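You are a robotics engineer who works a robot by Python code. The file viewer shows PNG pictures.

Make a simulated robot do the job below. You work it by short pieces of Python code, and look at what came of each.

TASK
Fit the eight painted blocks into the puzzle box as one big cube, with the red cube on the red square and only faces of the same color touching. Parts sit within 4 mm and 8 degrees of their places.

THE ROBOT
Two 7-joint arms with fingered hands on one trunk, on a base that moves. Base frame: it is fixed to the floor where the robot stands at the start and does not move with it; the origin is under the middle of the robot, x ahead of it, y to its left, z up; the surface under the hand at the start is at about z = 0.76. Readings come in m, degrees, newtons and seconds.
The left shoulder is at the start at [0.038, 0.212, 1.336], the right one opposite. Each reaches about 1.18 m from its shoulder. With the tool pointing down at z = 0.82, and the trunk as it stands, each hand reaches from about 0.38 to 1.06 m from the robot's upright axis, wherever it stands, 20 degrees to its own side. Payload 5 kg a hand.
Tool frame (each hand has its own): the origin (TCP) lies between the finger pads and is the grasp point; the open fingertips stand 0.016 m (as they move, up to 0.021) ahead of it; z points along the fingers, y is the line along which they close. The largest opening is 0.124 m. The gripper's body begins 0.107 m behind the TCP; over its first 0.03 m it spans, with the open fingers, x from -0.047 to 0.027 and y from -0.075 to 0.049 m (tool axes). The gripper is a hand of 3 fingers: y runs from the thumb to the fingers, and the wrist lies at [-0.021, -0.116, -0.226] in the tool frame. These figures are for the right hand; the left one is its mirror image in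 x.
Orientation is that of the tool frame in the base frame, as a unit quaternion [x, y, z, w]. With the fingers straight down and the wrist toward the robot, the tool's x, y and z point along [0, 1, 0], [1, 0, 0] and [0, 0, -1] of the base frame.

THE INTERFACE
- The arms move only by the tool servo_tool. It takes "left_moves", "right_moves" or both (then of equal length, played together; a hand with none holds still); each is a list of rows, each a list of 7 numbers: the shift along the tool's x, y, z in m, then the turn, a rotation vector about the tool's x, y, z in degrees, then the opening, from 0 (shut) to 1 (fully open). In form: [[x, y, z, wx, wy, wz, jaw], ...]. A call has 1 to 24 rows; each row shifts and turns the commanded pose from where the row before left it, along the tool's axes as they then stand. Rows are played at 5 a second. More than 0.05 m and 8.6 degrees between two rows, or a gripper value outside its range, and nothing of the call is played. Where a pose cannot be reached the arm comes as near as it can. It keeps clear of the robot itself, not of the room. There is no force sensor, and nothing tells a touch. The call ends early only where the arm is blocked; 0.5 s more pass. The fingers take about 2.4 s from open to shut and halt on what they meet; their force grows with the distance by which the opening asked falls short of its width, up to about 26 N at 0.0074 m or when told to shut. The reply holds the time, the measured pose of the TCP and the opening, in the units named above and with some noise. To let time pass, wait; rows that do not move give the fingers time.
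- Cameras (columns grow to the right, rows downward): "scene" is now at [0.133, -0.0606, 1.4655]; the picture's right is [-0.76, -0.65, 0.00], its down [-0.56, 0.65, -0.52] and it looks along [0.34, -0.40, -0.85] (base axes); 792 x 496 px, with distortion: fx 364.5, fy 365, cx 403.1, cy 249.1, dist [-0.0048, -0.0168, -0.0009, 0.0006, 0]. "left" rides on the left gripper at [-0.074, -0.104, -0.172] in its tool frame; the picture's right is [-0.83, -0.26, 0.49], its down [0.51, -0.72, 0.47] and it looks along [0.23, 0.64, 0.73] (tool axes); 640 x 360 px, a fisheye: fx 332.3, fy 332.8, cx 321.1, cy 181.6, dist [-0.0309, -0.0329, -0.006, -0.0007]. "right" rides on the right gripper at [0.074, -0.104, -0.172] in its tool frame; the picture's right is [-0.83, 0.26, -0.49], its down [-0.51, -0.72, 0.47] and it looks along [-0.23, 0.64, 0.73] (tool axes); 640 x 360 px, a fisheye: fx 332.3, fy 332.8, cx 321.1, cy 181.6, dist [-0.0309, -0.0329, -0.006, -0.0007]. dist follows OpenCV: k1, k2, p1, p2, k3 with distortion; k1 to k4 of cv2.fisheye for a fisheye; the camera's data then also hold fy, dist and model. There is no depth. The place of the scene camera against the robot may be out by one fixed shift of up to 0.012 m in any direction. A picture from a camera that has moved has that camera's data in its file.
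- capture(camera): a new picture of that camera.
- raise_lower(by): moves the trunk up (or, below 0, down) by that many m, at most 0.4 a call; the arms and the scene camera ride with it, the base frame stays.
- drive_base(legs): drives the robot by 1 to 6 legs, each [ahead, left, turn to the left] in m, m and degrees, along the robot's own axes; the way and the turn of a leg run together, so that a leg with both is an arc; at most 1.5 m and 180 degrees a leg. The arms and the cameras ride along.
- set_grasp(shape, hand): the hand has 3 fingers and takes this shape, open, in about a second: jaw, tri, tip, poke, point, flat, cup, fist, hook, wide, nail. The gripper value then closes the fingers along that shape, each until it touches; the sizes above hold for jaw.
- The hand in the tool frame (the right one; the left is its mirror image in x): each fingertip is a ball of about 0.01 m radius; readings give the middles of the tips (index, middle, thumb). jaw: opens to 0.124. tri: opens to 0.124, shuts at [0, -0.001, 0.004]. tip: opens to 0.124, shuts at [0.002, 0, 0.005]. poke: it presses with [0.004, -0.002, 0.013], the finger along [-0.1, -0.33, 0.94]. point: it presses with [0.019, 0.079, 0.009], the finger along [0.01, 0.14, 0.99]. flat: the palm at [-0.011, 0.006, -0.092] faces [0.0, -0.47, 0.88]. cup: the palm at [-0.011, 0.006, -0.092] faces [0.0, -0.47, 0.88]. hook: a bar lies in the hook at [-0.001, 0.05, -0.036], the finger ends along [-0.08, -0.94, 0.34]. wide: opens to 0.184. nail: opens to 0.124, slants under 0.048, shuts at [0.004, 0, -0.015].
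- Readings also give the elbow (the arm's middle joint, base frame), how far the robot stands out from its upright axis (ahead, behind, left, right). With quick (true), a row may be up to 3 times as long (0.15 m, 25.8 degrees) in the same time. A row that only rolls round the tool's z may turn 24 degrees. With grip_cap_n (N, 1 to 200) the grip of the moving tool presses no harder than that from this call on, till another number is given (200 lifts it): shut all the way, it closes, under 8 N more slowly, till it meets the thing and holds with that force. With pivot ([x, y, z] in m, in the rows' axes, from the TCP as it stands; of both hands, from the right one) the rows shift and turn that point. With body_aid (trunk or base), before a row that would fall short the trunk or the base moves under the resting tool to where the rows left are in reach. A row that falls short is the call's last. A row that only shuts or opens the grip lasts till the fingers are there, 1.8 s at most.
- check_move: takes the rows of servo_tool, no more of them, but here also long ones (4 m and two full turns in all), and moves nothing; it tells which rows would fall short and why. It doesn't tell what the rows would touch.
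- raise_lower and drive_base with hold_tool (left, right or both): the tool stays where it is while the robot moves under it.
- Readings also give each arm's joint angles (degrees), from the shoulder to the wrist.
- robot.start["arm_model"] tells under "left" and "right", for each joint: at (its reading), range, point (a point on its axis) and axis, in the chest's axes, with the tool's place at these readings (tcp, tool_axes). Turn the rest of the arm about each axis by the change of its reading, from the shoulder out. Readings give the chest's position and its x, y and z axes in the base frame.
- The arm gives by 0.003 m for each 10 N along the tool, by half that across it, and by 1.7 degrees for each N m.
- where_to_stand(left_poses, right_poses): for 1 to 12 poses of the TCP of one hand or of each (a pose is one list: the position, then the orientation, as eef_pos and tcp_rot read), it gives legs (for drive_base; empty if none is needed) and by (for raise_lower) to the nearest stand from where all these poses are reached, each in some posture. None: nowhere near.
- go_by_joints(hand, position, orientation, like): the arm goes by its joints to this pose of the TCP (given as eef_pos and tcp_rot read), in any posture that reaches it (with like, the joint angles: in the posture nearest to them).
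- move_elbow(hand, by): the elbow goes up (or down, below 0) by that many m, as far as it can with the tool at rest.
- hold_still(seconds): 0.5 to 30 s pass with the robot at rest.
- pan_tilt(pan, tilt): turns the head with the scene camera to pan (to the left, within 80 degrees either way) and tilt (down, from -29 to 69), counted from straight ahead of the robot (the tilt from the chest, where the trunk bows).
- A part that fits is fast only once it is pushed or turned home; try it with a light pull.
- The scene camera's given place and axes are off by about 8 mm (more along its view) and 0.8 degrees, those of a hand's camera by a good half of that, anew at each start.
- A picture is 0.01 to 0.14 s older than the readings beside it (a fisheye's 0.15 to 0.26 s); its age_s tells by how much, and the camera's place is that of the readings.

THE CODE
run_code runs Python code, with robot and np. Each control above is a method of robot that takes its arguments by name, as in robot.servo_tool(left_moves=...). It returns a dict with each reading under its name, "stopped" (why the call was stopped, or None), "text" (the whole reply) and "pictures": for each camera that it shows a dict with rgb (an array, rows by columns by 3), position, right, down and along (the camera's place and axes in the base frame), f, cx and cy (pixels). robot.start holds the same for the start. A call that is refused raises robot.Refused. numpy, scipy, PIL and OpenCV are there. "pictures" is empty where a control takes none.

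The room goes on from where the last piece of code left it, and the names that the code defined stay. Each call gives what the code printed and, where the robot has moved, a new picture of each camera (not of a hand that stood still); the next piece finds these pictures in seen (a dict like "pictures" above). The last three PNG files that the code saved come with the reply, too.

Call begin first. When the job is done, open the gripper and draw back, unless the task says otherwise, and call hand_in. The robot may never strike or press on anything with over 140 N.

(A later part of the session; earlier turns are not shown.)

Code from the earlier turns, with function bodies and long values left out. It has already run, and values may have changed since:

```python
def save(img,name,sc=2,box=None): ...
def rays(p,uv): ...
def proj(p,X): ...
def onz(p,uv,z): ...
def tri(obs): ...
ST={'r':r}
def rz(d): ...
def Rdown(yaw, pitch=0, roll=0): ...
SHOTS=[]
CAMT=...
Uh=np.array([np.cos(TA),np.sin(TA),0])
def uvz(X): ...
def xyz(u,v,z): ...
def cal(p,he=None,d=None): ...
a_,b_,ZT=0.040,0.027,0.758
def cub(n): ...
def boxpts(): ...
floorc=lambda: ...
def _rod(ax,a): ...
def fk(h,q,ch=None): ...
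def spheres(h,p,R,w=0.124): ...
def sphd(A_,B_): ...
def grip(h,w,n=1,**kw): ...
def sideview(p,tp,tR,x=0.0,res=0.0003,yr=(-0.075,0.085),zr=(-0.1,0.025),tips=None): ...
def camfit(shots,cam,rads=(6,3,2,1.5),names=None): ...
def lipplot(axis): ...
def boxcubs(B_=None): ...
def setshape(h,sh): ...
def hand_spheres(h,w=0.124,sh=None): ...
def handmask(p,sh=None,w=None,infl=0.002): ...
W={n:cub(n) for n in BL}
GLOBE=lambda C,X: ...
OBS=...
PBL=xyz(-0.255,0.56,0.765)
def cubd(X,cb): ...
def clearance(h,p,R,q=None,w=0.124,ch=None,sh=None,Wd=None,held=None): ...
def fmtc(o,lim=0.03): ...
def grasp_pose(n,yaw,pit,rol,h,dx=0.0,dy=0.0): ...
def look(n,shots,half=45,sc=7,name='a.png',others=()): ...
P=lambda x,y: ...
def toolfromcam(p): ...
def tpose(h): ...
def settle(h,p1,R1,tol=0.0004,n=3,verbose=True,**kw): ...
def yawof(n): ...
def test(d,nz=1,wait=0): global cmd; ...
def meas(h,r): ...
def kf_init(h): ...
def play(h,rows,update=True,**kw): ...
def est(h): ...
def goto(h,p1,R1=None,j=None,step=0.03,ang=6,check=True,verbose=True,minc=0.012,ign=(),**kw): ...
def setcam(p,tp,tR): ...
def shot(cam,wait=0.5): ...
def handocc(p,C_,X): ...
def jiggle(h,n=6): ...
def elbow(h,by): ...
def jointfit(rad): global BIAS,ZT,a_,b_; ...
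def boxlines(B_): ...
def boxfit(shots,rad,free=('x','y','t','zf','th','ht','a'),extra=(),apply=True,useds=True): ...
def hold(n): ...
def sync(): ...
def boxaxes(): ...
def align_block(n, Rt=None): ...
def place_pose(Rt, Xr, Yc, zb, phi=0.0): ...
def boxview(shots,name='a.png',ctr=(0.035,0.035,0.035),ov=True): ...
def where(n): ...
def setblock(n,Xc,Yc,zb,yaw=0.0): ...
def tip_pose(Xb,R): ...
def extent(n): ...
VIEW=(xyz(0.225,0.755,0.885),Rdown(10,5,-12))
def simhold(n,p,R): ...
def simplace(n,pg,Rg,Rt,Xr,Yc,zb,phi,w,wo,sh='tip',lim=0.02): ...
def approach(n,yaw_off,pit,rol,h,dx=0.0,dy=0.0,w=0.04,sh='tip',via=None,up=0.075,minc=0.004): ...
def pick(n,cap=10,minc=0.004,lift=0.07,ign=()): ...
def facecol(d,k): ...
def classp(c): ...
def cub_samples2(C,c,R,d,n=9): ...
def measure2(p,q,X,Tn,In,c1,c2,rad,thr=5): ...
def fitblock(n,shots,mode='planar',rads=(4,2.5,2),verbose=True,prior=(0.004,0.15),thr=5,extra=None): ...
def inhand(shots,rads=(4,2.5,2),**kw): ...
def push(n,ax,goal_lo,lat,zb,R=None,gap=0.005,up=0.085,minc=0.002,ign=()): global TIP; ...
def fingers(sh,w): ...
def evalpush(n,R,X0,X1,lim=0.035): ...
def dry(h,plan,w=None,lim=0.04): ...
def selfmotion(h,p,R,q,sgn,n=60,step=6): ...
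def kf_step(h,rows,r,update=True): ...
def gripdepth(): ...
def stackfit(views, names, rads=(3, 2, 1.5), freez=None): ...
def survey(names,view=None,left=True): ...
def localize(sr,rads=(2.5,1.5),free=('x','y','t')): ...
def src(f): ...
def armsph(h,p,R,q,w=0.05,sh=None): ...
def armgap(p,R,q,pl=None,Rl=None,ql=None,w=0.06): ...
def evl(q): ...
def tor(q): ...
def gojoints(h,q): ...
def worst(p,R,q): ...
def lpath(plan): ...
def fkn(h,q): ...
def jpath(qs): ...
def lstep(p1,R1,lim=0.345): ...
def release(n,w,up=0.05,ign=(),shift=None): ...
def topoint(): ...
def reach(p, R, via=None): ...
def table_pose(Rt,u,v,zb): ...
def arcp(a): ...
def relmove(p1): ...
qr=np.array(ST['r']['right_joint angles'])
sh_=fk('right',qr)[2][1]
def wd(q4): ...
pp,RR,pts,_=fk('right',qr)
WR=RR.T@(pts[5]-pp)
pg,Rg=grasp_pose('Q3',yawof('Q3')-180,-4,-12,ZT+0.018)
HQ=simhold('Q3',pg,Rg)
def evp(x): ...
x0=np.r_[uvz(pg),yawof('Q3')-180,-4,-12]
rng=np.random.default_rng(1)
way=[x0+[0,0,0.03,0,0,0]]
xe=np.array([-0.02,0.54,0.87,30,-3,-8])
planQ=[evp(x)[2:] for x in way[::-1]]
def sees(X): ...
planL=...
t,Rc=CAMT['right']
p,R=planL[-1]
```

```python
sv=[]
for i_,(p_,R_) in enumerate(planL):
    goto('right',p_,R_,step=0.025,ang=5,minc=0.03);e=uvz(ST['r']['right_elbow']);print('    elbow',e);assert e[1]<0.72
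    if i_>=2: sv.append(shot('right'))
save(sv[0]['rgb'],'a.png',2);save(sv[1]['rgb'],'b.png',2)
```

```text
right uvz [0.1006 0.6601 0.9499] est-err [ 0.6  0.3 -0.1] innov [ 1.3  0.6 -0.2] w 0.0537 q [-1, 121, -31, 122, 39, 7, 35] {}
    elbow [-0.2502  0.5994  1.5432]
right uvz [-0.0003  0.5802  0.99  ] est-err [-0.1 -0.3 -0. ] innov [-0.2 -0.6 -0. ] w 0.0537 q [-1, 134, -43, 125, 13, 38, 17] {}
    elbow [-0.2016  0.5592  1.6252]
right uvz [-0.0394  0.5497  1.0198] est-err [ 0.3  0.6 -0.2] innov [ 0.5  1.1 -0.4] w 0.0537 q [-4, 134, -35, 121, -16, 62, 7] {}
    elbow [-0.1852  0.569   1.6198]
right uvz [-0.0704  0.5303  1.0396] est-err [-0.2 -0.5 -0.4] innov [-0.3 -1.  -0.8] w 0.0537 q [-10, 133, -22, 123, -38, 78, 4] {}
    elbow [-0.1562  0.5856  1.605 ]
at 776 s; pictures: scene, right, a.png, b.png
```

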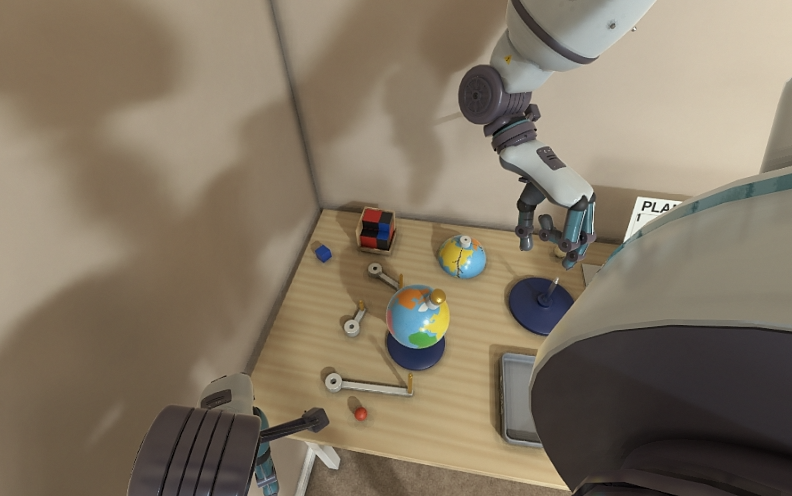

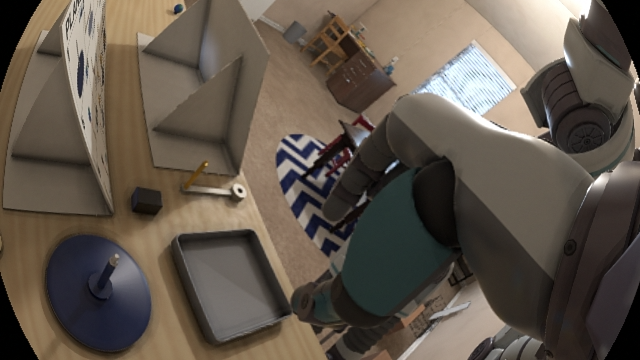

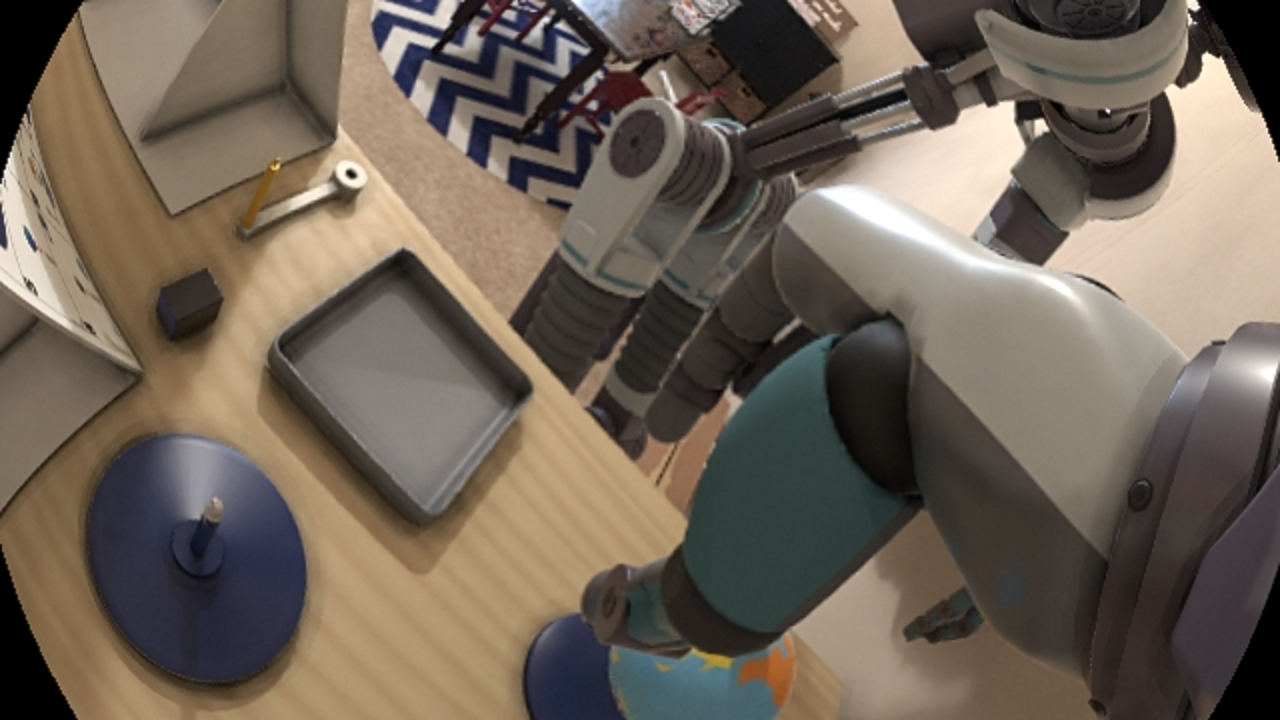

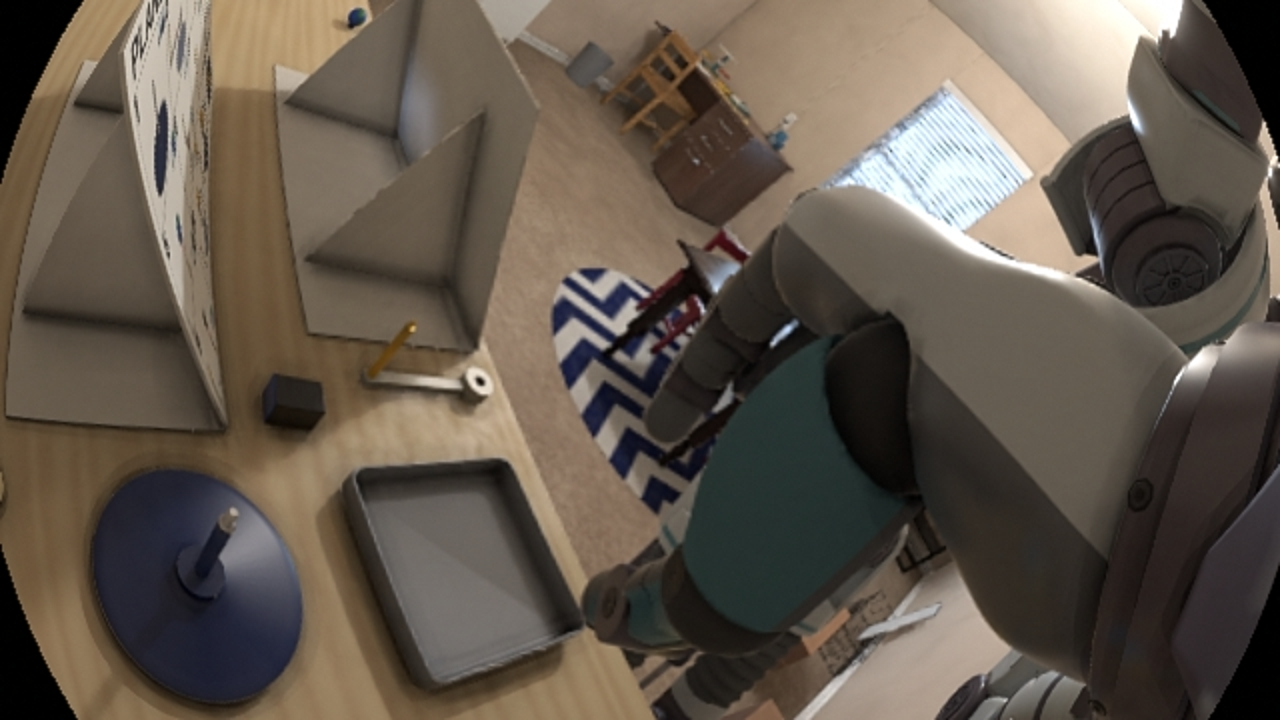

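```python
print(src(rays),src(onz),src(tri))
q0,q1_=cal(sv[0]),cal(sv[1])
def px(x,y): return np.array([[(x+.5)/2-.5,(y+.5)/2-.5]])
def onu(q,uv,u):
    d=rays(q,uv)[0];C_=q['position'];return C_+d*((u-C_@Uh)/(d@Uh))
bl=onz(q1_,px(478,351),ZT)[0] if np.ndim(onz(q1_,px(478,351),ZT))>1 else onz(q1_,px(478,351),ZT)
print('card2 front-left',uvz(bl),uvz(onz(q0,px(334,145),ZT)),'back-left',uvz(onz(q1_,px(309,335),ZT)),uvz(onz(q0,px(172,216),ZT)),'back-right',uvz(onz(q1_,px(275,66),ZT)))
for u in(-.35,-.36,-.37): print('top-left',uvz(onu(q1_,px(539,107),u)))
print('poster front-left',uvz(onz(q1_,px(228,430),ZT)),uvz(onz(q0,px(143,376),ZT)),'back-left',uvz(onz(q1_,px(7,417),ZT)),'top-left',uvz(onu(q1_,px(121,48),-.254)))
print('pin',uvz(onz(q1_,px(373,376),ZT+.004)),uvz(onu(q1_,px(411,325),uvz(OBS[12][1])[0])),uvz(OBS[12][1]))
print('post top',uvz(onu(q1_,px(231,512),-.146)))
fitblock('Q3',sv);print(uvz(W['Q3'][0]),yawof('Q3'));look('Q3',sv,30,10)
```

```text
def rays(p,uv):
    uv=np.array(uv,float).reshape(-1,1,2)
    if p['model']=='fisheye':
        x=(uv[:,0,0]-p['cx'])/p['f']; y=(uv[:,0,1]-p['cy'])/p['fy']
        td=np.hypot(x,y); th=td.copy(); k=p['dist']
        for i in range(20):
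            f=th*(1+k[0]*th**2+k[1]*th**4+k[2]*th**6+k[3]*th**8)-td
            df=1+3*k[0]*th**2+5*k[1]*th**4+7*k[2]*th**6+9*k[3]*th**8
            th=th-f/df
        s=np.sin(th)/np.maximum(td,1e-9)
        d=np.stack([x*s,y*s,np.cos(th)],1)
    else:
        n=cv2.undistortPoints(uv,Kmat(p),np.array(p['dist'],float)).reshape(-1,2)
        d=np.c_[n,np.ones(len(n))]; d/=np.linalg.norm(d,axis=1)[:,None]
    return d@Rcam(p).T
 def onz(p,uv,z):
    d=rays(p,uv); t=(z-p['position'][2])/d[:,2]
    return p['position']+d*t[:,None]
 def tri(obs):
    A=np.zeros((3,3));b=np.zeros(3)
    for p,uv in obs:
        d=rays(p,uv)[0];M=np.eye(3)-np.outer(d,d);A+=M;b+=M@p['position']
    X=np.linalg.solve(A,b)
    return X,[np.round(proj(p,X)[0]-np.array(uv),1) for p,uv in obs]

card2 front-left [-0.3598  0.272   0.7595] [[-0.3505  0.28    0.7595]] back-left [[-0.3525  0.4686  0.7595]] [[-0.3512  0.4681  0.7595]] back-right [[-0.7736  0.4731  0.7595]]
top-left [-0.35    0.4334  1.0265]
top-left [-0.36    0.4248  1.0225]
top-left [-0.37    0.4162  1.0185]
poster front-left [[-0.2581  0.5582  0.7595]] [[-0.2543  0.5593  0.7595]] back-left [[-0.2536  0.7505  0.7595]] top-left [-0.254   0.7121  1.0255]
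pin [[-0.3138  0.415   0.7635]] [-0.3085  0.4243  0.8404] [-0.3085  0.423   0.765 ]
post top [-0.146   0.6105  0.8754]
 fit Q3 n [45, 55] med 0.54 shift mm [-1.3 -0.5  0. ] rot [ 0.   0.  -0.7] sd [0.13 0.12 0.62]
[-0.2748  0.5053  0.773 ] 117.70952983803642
at 776 s; pictures: a.png
```

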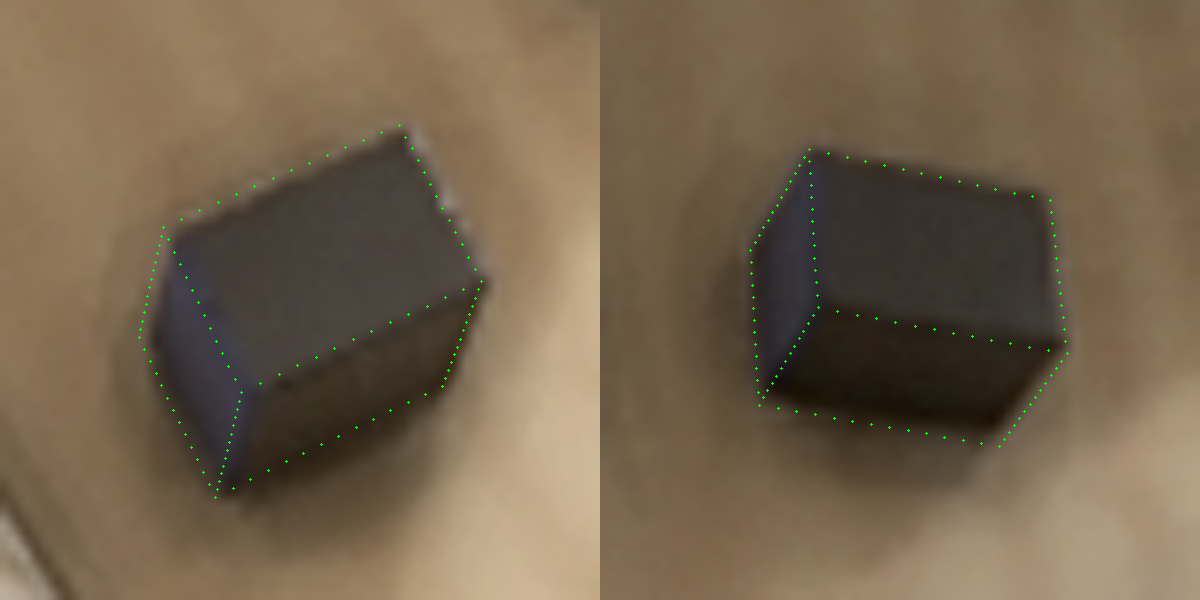

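```python
for i_,o_ in enumerate(OBS):
    if o_[0]=='post': OBS[i_]=('post',o_[1],(o_[2][0],o_[2][1],0.876),0.007)
    if o_[0]=='pin4': OBS[i_]=('pin4',o_[1],np.r_[o_[2][:2],0.842],0.004)
grip('right',0.043,2)
for pit,rol in((0,0),(0,-8),(-4,-4)):
    pg,Rg=grasp_pose('Q3',yawof('Q3')+90,pit,rol,ZT+0.018)
    planC=[(xyz(-.15,.52,.98),Rdown(195,-8,-6)),(xyz(-.245,.505,.92),Rg),(pg+[0,0,.075],Rg),(pg,Rg)]
    print(pit,rol);dry('right',planC,lim=0.06)
```

```text
0 0
   [-0.15  0.52  0.98] [-11. 136. -31. 136. -67.  58.   7.] 0.0 {}
   [-0.245  0.505  0.92 ] [ -15.  130.  -47.  141. -108.   44.   23.] 0.0142 {'card2': 52.6}
   [-0.2748  0.5053  0.8565] [ -17.  120.  -49.  138. -120.   49.   30.] 0.0105 {'card2': 23.5, 'Q3': 59.1}
   [-0.2748  0.5053  0.7815] [ -21.  107.  -42.  131. -123.   56.   29.] 0.0002 {'table': 8.3, 'Q3': 9.2, 'tray': 21.4, 'card2': 23.5, 'pbase': 35.9, 'poster': 43.9, 'pin4': 44.9, 'crank4': 56.7, 'post': 59.3}
every row is in reach
0 -8
   [-0.15  0.52  0.98] [-11. 136. -31. 136. -67.  58.   7.] 0.0 {}
   [-0.245  0.505  0.92 ] [-13. 132. -49. 140. -98.  41.  10.] 0.0 {'card2': 54.5}
   [-0.2749  0.5058  0.8565] [ -18.  122.  -48.  134. -107.   43.   14.] 0.0001 {'card2': 28.6, 'Q3': 59.0}
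   [-0.2749  0.5058  0.7815] [ -24.  110.  -40.  127. -111.   50.   16.] 0.0002 {'table': 8.2, 'Q3': 9.2, 'tray': 23.1, 'card2': 28.6, 'pbase': 34.7, 'poster': 43.7, 'post': 49.1, 'pin4': 52.8, 'crank4': 56.7}
every row is in reach
-4 -4
   [-0.15  0.52  0.98] [-11. 136. -31. 136. -67.  58.   7.] 0.0 {}
   [-0.245  0.505  0.92 ] [ -18.  132.  -44.  141. -102.   45.   19.] 0.0 {'card2': 57.4}
   [-0.2746  0.5056  0.8565] [ -24.  123.  -42.  135. -110.   47.   24.] 0.0001 {'card2': 31.5, 'Q3': 57.7}
   [-0.2746  0.5056  0.7815] [ -32.  111.  -32.  128. -114.   55.   24.] 0.0002 {'table': 6.8, 'Q3': 9.2, 'tray': 21.8, 'card2': 31.5, 'pbase': 33.7, 'post': 42.2, 'poster': 43.3, 'pin4': 49.8, 'crank4': 57.1}
every row is in reach
at 777 s; pictures: scene, right
```

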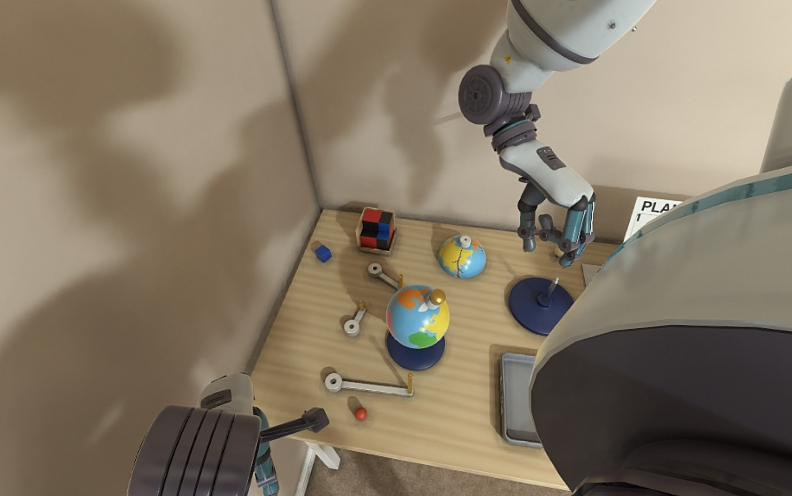

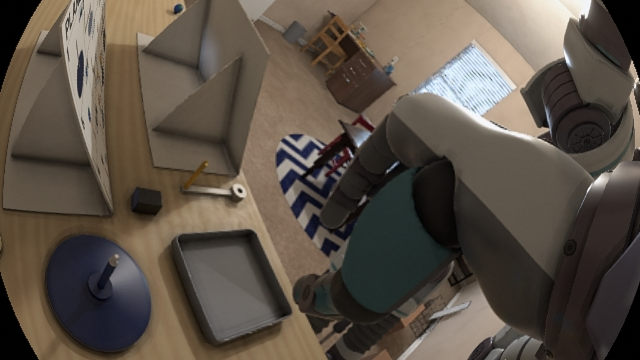

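```python
pg,Rg=grasp_pose('Q3',yawof('Q3')+90,0,-8,ZT+0.018)
for p_,R_ in[(xyz(-.15,.525,.98),Rdown(195,-8,-8)),(xyz(-.24,.51,.915),Rg)]:
    goto('right',p_,R_,step=0.02,ang=4,minc=0.03);print('    elbow',uvz(ST['r']['right_elbow']))
sr=approach('Q3',90,0,-8,ZT+0.018,w=0.043,up=0.075)
print(uvz(ST['r']['right_elbow']))
```

```text
right uvz [-0.1496  0.5244  0.9801] est-err [-0.1  0.7  0.1] innov [-0.1  1.4  0.2] w 0.045 q [-7, 132, -32, 135, -67, 63, 4] {}
    elbow [-0.1835  0.5849  1.6008]
right uvz [-0.2398  0.51    0.9149] est-err [ 0.2  0.1 -0.1] innov [ 0.4  0.3 -0.3] w 0.045 q [-8, 128, -50, 139, -98, 47, 8] {}
    elbow [-0.2075  0.5948  1.5725]
right uvz [-0.275   0.5061  0.8568] est-err [ 0.1 -0.3  0.3] innov [ 0.2 -0.6  0.8] w 0.045 q [-11, 120, -52, 134, -107, 47, 12] {}
right uvz [-0.2748  0.5057  0.8162] est-err [ 0.   0.1 -0.3] innov [ 0.   0.3 -0.8] w 0.045 q [-15, 113, -48, 130, -110, 50, 14] {}
 fit Q3 n [44] med 0.33 shift mm [0.3 0.7 0. ] rot [0.  0.  0.8] sd [0.1  0.09 0.47]
[-0.2577  0.6227  1.4644]
at 786 s; pictures: scene, right, a.png
```

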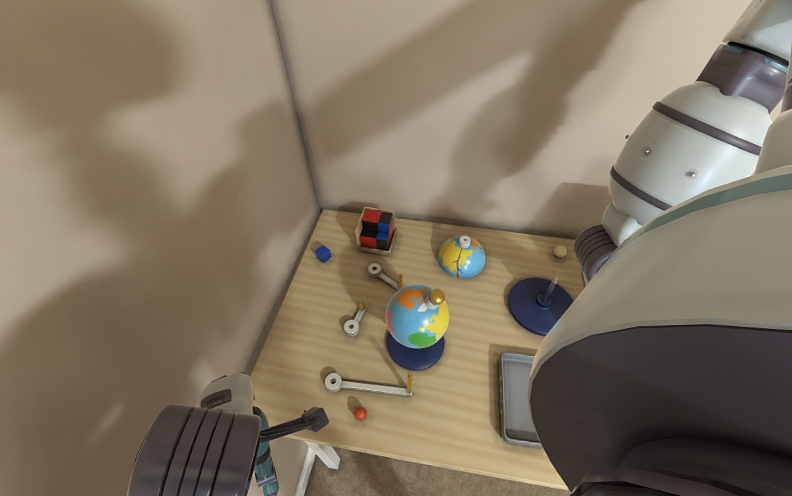

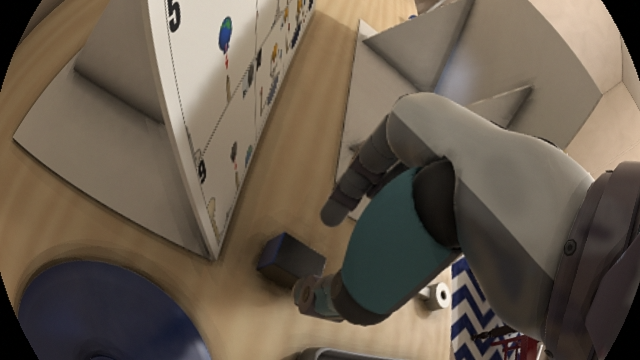

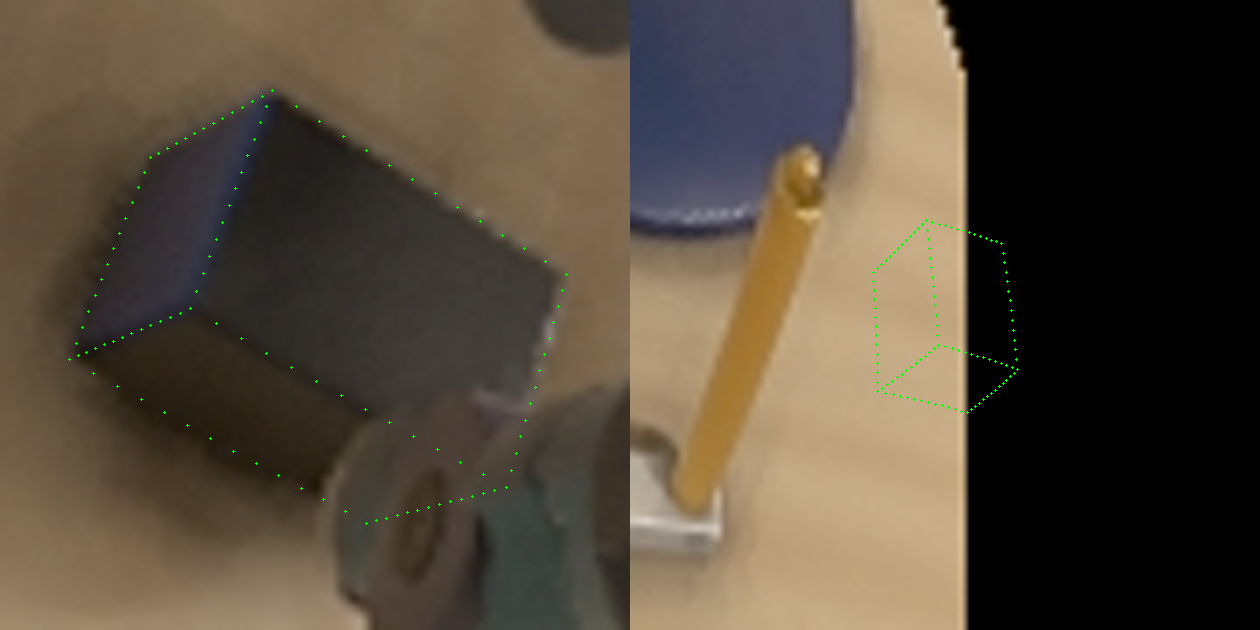

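```python
sr=pick('Q3',cap=10,lift=0.08);gripdepth()
p,R=est('right')
ps1,Rs1=table_pose(Rdown(130,0,-8),-0.005,0.56,ZT)
planS=[(xyz(-.24,.51,.915),R),(xyz(-.14,.53,.95),Rdown(180,-4,-8)),(xyz(-.04,.55,.92),Rdown(140,0,-8)),(ps1+[0,0,.07],Rs1),(ps1,Rs1)]
dry('right',planS,lim=0.05)
```

```text
right uvz [-0.2744  0.5054  0.7815] est-err [-0.1 -0.   0.1] innov [-0.5 -0.1  0.3] w 0.045 q [-17, 107, -45, 127, -112, 54, 14] {'table': 8.3, 'Q3': 8.9}
width 0.0268 [[0.0016, 0.021, 0.0054], [-0.0132, -0.0054, -0.0615], [0.0002, -0.0238, 0.0021]]
right uvz [-0.2743  0.5054  0.8617] est-err [-0.   0.1  0.2] innov [-0.   0.2  0.7] w 0.0254 q [-12, 120, -51, 135, -108, 46, 12] {}
 fit Q3 n [54] med 0.10 shift mm [ 0.7 -0.4  1. ] rot [ 0.9 -3.3  0.8] sd [0.49 0.08 0.66 0.26 0.36 0.26]
  in tool [ 1.2 -0.5  7.5] up vec (deg) U,V [-3.3 -1.1] off pinch middle mm 0.3
  index, thumb centre under top (mm) [10.2  9.4]
   [-0.24   0.51   0.915] [ -9. 128. -49. 139. -99.  46.   8.] 0.0001 {'card2': 32.9}
   [-0.14  0.53  0.95] [ -5. 126. -35. 130. -61.  60.   9.] 0.0 {}
   [-0.04  0.55  0.92] [ -4. 118. -30. 122. -41.  52.  29.] 0.0 {}
   [-0.0049  0.56    0.8506] [-19. 107. -15. 113. -42.  53.  36.] 0.0 {}
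   [-0.0049  0.56    0.7806] [-44. 104.   5. 107. -44.  50.  35.] 0.0 {'table': -0.0}
every row is in reach
at 793 s; pictures: scene, right, a.png
```

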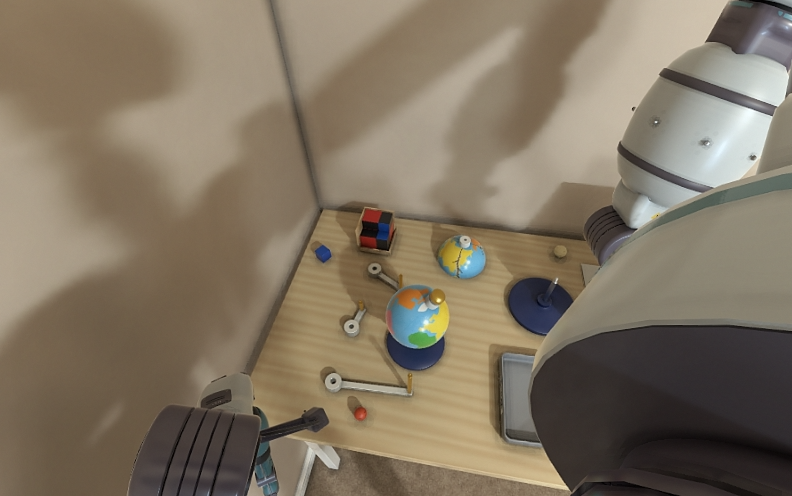

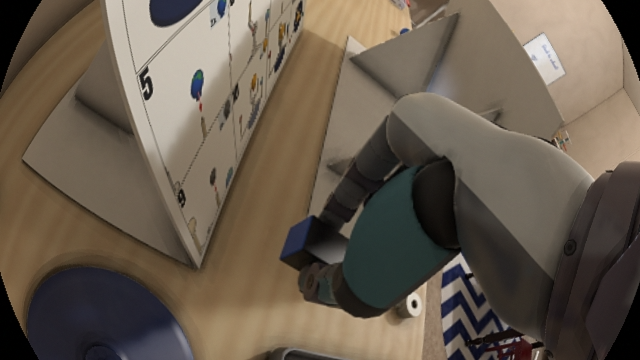

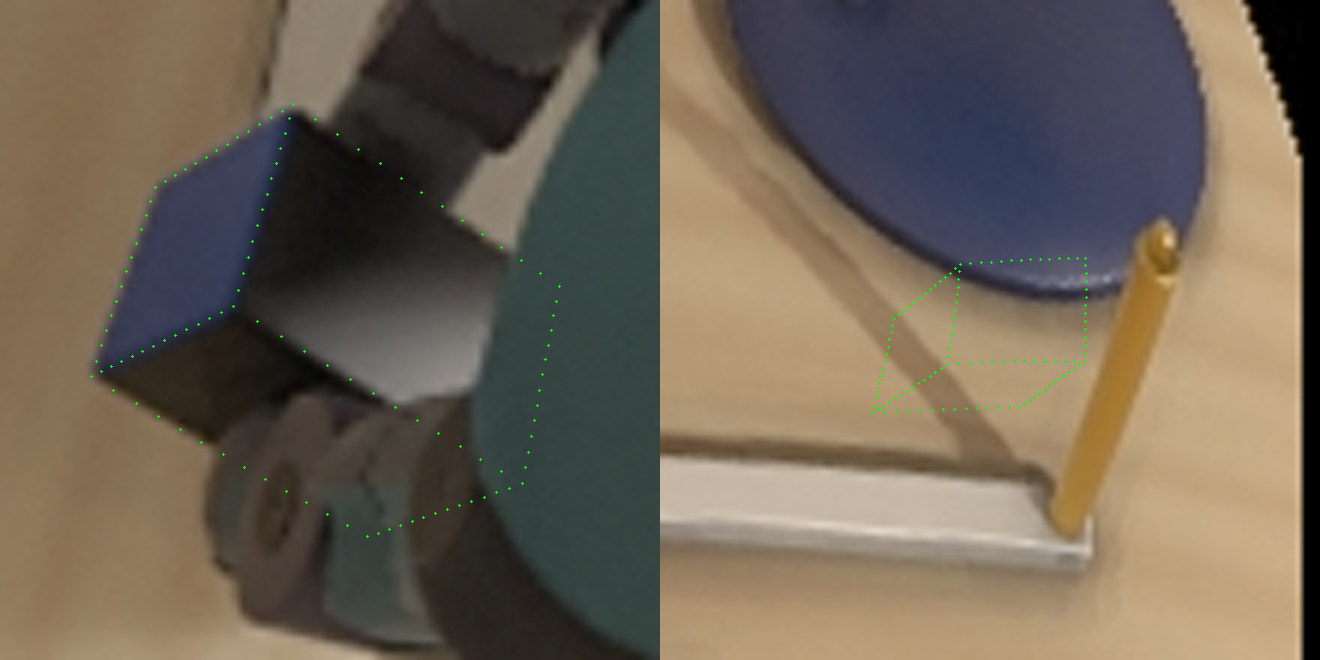

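```python
for p_,R_ in planS[:4]:
    goto('right',p_,R_,step=0.02,ang=4,minc=0.025);e=uvz(ST['r']['right_elbow']);print('    elbow',e);assert e[1]<0.72
jiggle('right',4);sr=shot('right');inhand([sr])
ps1,Rs1=table_pose(Rdown(130,0,-8),-0.005,0.56,ZT)
goto('right',ps1+[0,0,0.008],Rs1,step=0.012,ign=('table',),verbose=False);jiggle('right',2)
goto('right',ps1,Rs1,step=0.002,ign=('table',))
release('Q3',0.04,0.05)
c,Rb,d=W['Q3'];c=c.copy();c[2]=ZT+d[2]/2;W['Q3']=(c,rz(yawof('Q3')),d)
sr=shot('right');fitblock('Q3',[sr]);look('Q3',[sr]);print(uvz(W['Q3'][0]),yawof('Q3'))
for pit,rol in((-5,-12),):
    pg,Rg=grasp_pose('Q3',yawof('Q3'),pit,rol,ZT+0.018)
    planR=[(pg+[0,0,.09],Rdown(85,-3,-10)),(pg+[0,0,.07],Rg),(pg,Rg)];dry('right',planR,w=0.056,lim=0.05)
```

```text
right uvz [-0.2402  0.5097  0.9147] est-err [-0.3  0.1 -0.3] innov [-1.   0.4 -1. ] w 0.0253 q [-9, 128, -49, 139, -99, 46, 8] {}
    elbow [-0.2034  0.5951  1.5739]
right uvz [-0.1397  0.5303  0.95  ] est-err [ 0.4 -0.1  0. ] innov [ 0.9 -0.2  0. ] w 0.0253 q [-5, 126, -35, 130, -61, 60, 9] {}
    elbow [-0.2174  0.5929  1.5727]
right uvz [-0.04    0.5502  0.92  ] est-err [ 0.1 -0.2 -0. ] innov [ 0.2 -0.3 -0.1] w 0.0253 q [-4, 118, -30, 122, -42, 53, 29] {}
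    elbow [-0.2559  0.6085  1.5152]
right uvz [-0.0054  0.56    0.8507] est-err [-0.4 -0.3  0.1] innov [-0.7 -0.7  0.3] w 0.0253 q [-16, 107, -17, 114, -42, 53, 37] {}
    elbow [-0.2719  0.6291  1.4181]
 fit Q3 n [55] med 0.17 shift mm [-0.  -1.2  0.9] rot [-0.1  1.9 -2. ] sd [0.09 0.53 0.63 0.39 0.3  0.27]
  in tool [ 1.9 -1.3  6.5] up vec (deg) U,V [1.3 0.9] off pinch middle mm -0.6
right uvz [-0.0043  0.559   0.78  ] est-err [0.1 0.  0.3] innov [0.6 0.  1.5] w 0.0255 q [-40, 102, 3, 109, -47, 50, 36] {'table': 0.2}
  opened 0.0415
 fit Q3 n [78] med 0.27 shift mm [-0.2  2.5  0. ] rot [0.  0.  0.5] sd [0.06 0.1  0.23]
[-0.0036  0.5579  0.773 ] 39.22595830022971
   [-0.004   0.5571  0.8714] [ 10. 110. -50. 122. -11.  26.  37.] 0.0 {'Q3': 41.0}
   [-0.004   0.5571  0.8514] [  85.  110. -120.  132.   19.   -8.   25.] 0.0002 {'globe': 43.1}
   [-0.004   0.5571  0.7814] [ 106.  107. -144.  125.    1.   -8.   38.] 0.0001 {'table': 5.9, 'Q3': 7.2, 'pbase': 26.4, 'globe': 38.0}
every row is in reach
at 811 s; pictures: scene, right, a.png
```

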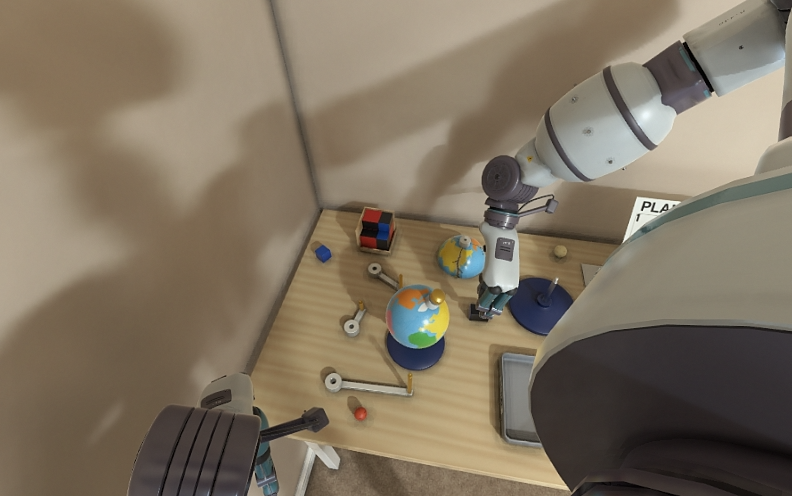

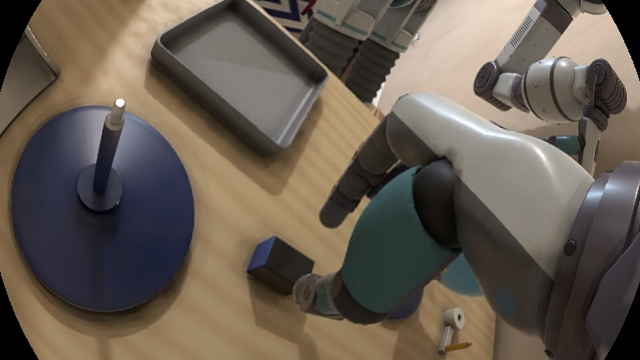

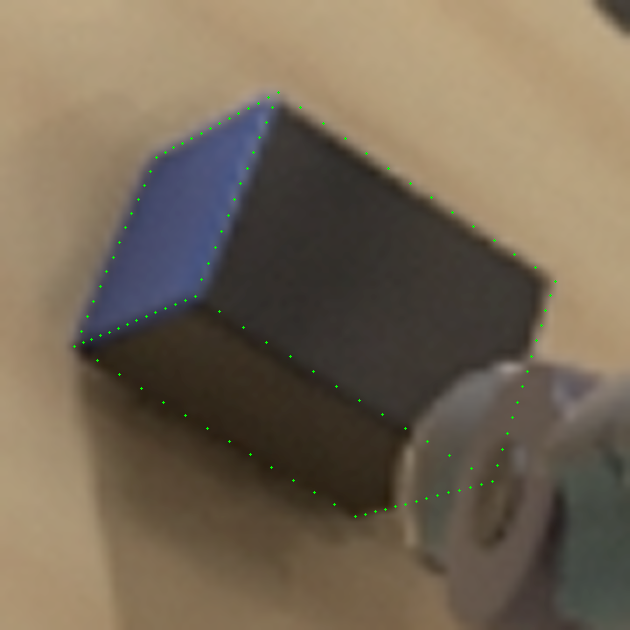

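```python
sr=approach('Q3',0,-5,-12,ZT+0.018,w=0.057,via=[planR[0]],up=0.07)
print(uvz(ST['r']['right_elbow']))
```

```text
right uvz [-0.004   0.557   0.8508] est-err [-0.   0.  -0.6] innov [-0.   0.1 -1.3] w 0.0558 q [83, 110, -119, 132, 18, -8, 27] {}
right uvz [-0.0042  0.5572  0.8167] est-err [-0.1 -0.2  0.3] innov [-0.3 -0.4  0.7] w 0.0558 q [95, 108, -131, 129, 12, -8, 29] {'Q3': 19.8}
 fit Q3 n [82] med 0.13 shift mm [ 0.3 -2.1  0. ] rot [ 0.   0.  -0.5] sd [0.09 0.06 0.2 ]
[-0.4583  0.5011  1.337 ]
at 821 s; pictures: scene, right, a.png
```

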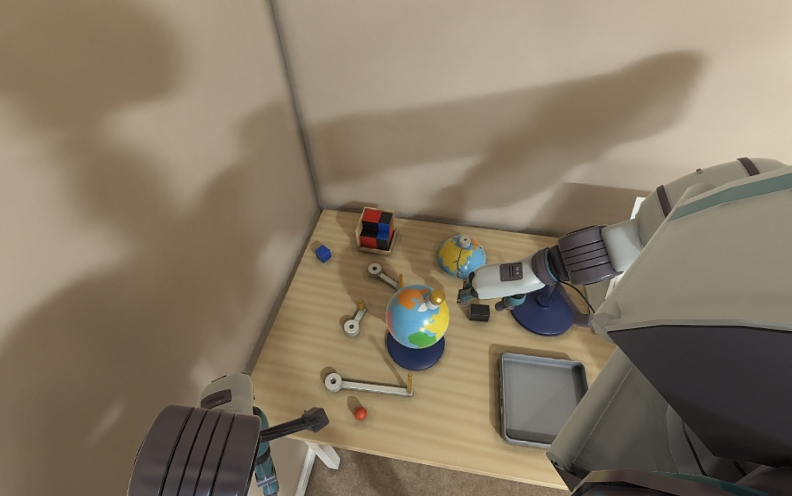

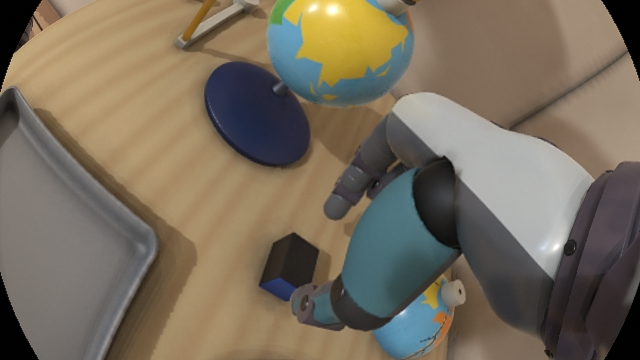

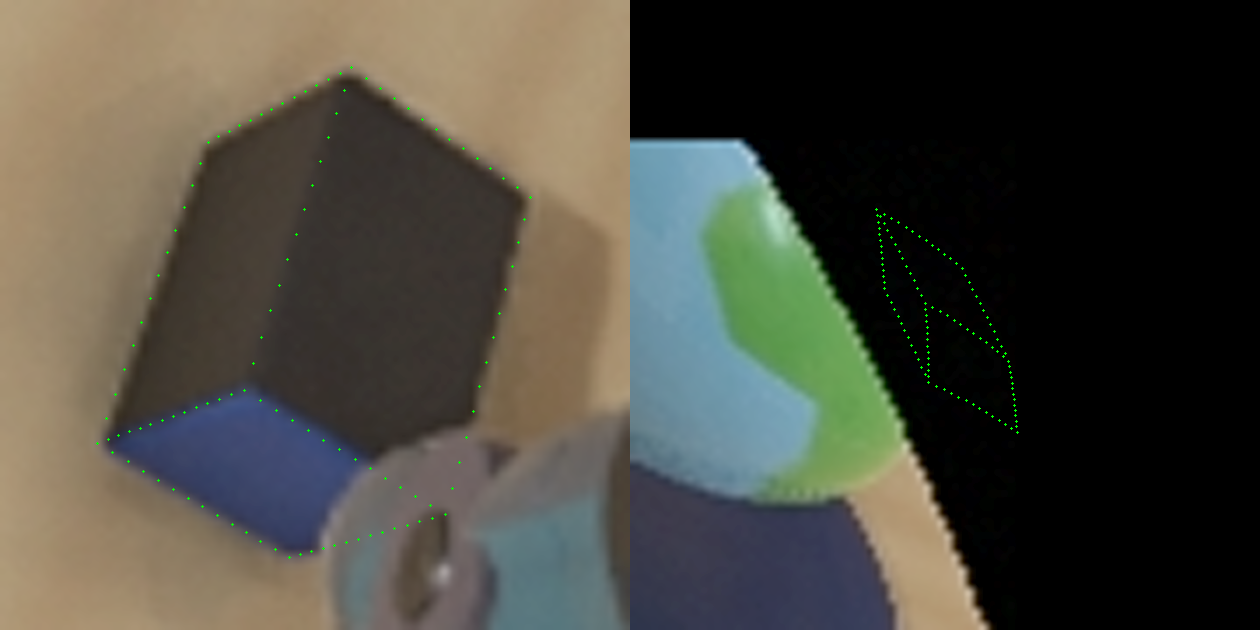

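```python
sr=pick('Q3',cap=10,lift=0.08);gripdepth()
RtQ=Rdown(34,-5,-12)
ph,Rh=place_pose(RtQ,0.035+0.0412,0.0452+0.01345,0.085)
plan=[(xyz(-.02,.60,.90),Rdown(40,-3,-4)),(xyz(.05,.64,.92),Rdown(37,-4,-4)),(xyz(.12,.68,.92),Rdown(30,0,-8)),(ph,Rh),(ph-[0,0,0.042],Rh)]
dry('right',plan)
```

```text
right uvz [-0.005   0.559   0.7814] est-err [-0. -0. -0.] innov [-0.1 -0.2 -0.2] w 0.0558 q [108, 108, -146, 125, 7, -8, 31] {'table': 5.9, 'Q3': 7.1}
width 0.0379 [[0.0016, 0.0268, 0.0055], [-0.0115, -0.0053, -0.0618], [-0.0003, -0.0307, 0.0033]]
right uvz [-0.0048  0.5586  0.8616] est-err [-0.1  0.4  0.2] innov [-0.2  1.4  0.8] w 0.0376 q [82, 111, -117, 133, 17, -8, 28] {}
 fit Q3 n [51] med 0.09 shift mm [-1.6  0.4  1. ] rot [-0.1  1.2  0.6] sd [0.48 0.06 0.48 0.3  0.28 0.22]
  in tool [ 2.  -1.3  7.1] up vec (deg) U,V [1.  0.6] off pinch middle mm 0.1
  index, thumb centre under top (mm) [ 8.7 12.4]
   [-0.02  0.6   0.9 ] [ 34. 113. -73. 127.  29.   8.  33.] 0.0 {}
   [0.05 0.64 0.92] [ 20. 112. -53. 124.  30.   5.  42.] 0.0 {}
   [0.12 0.68 0.92] [  1. 110. -28. 122.  36. -10.  45.] 0.0 {}
   [0.2472 0.7138 0.8735] [-50. 105.  29. 111.  25. -15.  50.] 0.0 {'F': 15.4, 'Q1': 15.4, 'boxL': 33.3}
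   [0.2472 0.7138 0.8315] [-63. 106.  38. 108.  14. -15.  59.] 0.0001 {'Pb': -0.1, 'Q2': -0.1, 'R': 3.2, 'Q1': 3.4, 'F': 3.4, 'Pa': 3.7, 'boxL': 8.0, 'lipR': 35.0, 'lipN': 35.0}
every row is in reach
at 827 s; pictures: scene, right, a.png
```

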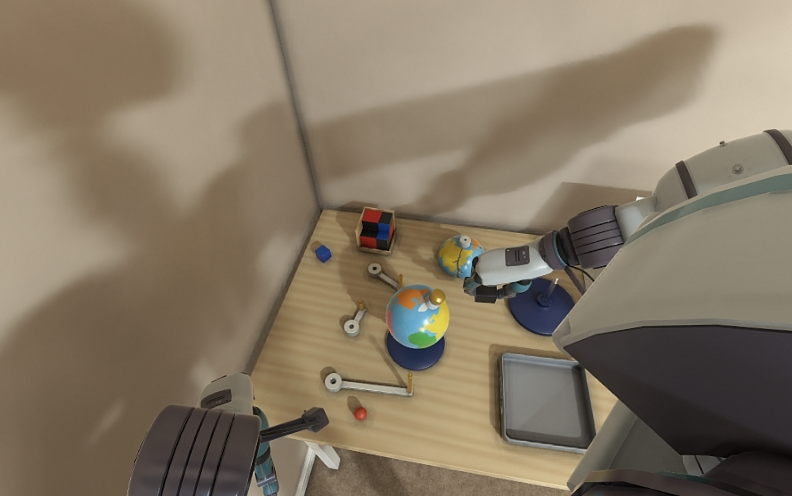

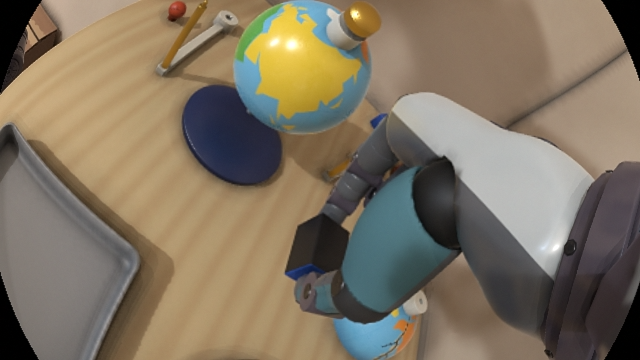

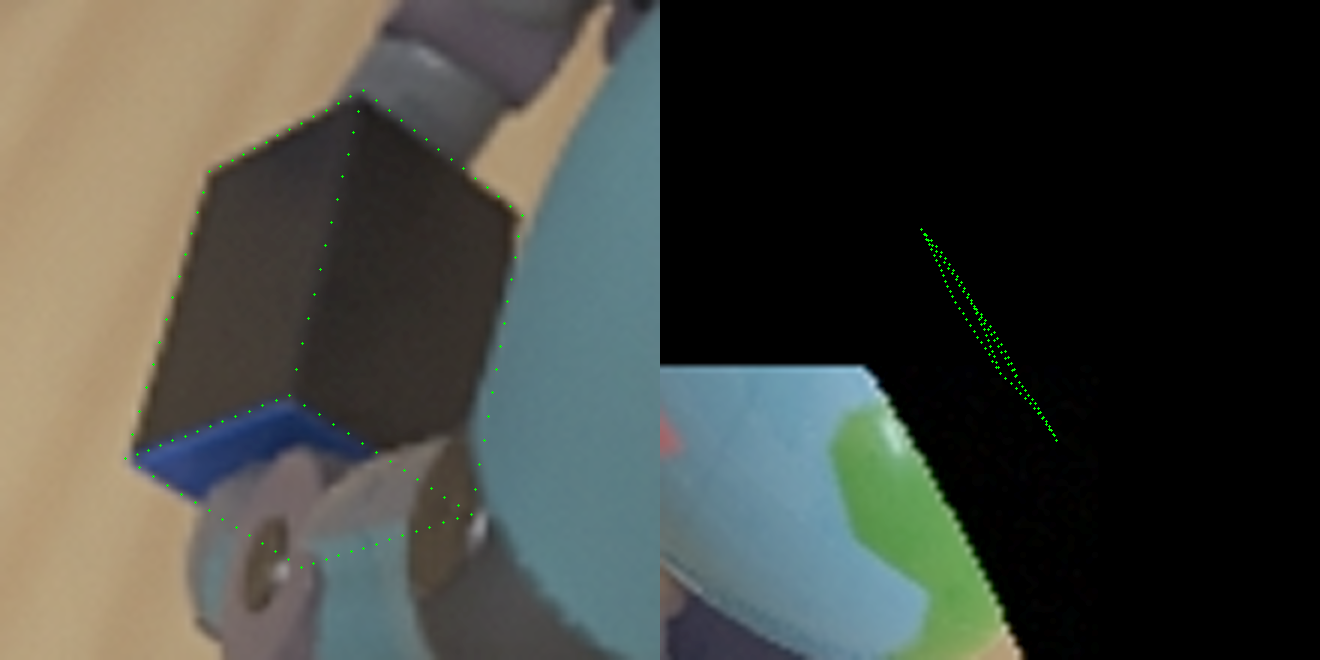

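```python
for p_,R_ in plan[:3]:
    goto('right',p_,R_,step=0.02,ang=4,minc=0.01,verbose=False)
goto('right',*VIEW,step=0.02,ang=4,minc=0.01);jiggle('right',6);sync()
s0=shot('right');localize(s0);inhand([s0])
ph,Rh=place_pose(RtQ,0.035+0.0412,0.0452+0.01345,0.080)
goto('right',ph,Rh,step=0.015,ang=4,minc=0.008);jiggle('right',6)
sr=shot('right');inhand([sr]);where('Q3');boxview([s0,sr]);print(uvz(ST['r']['right_elbow']))
```

```text
right uvz [0.225  0.7554 0.8845] est-err [ 0.2 -0.3 -0.5] innov [ 0.4 -0.6 -1. ] w 0.036 q [-40, 116, 17, 109, 41, -29, 63] {}
 box d(mm,deg) {'x': -0.37, 'y': 0.57, 't': 0.06} med 0.12 [0.19 0.23 3.53] [0 0 1 1]
 box d(mm,deg) {'x': 0.09, 'y': 0.09, 't': 0.06} med 0.15 [0.17 0.21 3.35] [0 0 1 1]
 fit Q3 n [35] med 0.10 shift mm [ 0.8 -0.8 -1.3] rot [-1.6 -0.6 -0.1] sd [0.34 0.25 0.55 0.5  0.32 0.26]
  in tool [ 1.4 -0.6  8.4] up vec (deg) U,V [10.   3.8] off pinch middle mm 0.3
right uvz [0.2468 0.7126 0.8698] est-err [0.3 0.1 0.2] innov [0.7 0.4 0.7] w 0.036 q [-47, 108, 23, 110, 21, -13, 56] {'F': 10.8, 'Q1': 10.8}
 fit Q3 n [48] med 0.20 shift mm [-1.6 -0.1  1.5] rot [-0.1  1.4  0.1] sd [0.5  0.08 0.52 0.32 0.32 0.23]
  in tool [ 1.9 -1.8  6.7] up vec (deg) U,V [1.2 0.6] off pinch middle mm -0.6
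  Q3 centre [56.8 59.4 94.8] X [36.  77.7] Y [45.7 73. ] Z [ 80.8 108.8] yaw -0.1 tilt 1.4
[-0.2197  0.6551  1.3791]
at 842 s; pictures: scene, right, a.png
```

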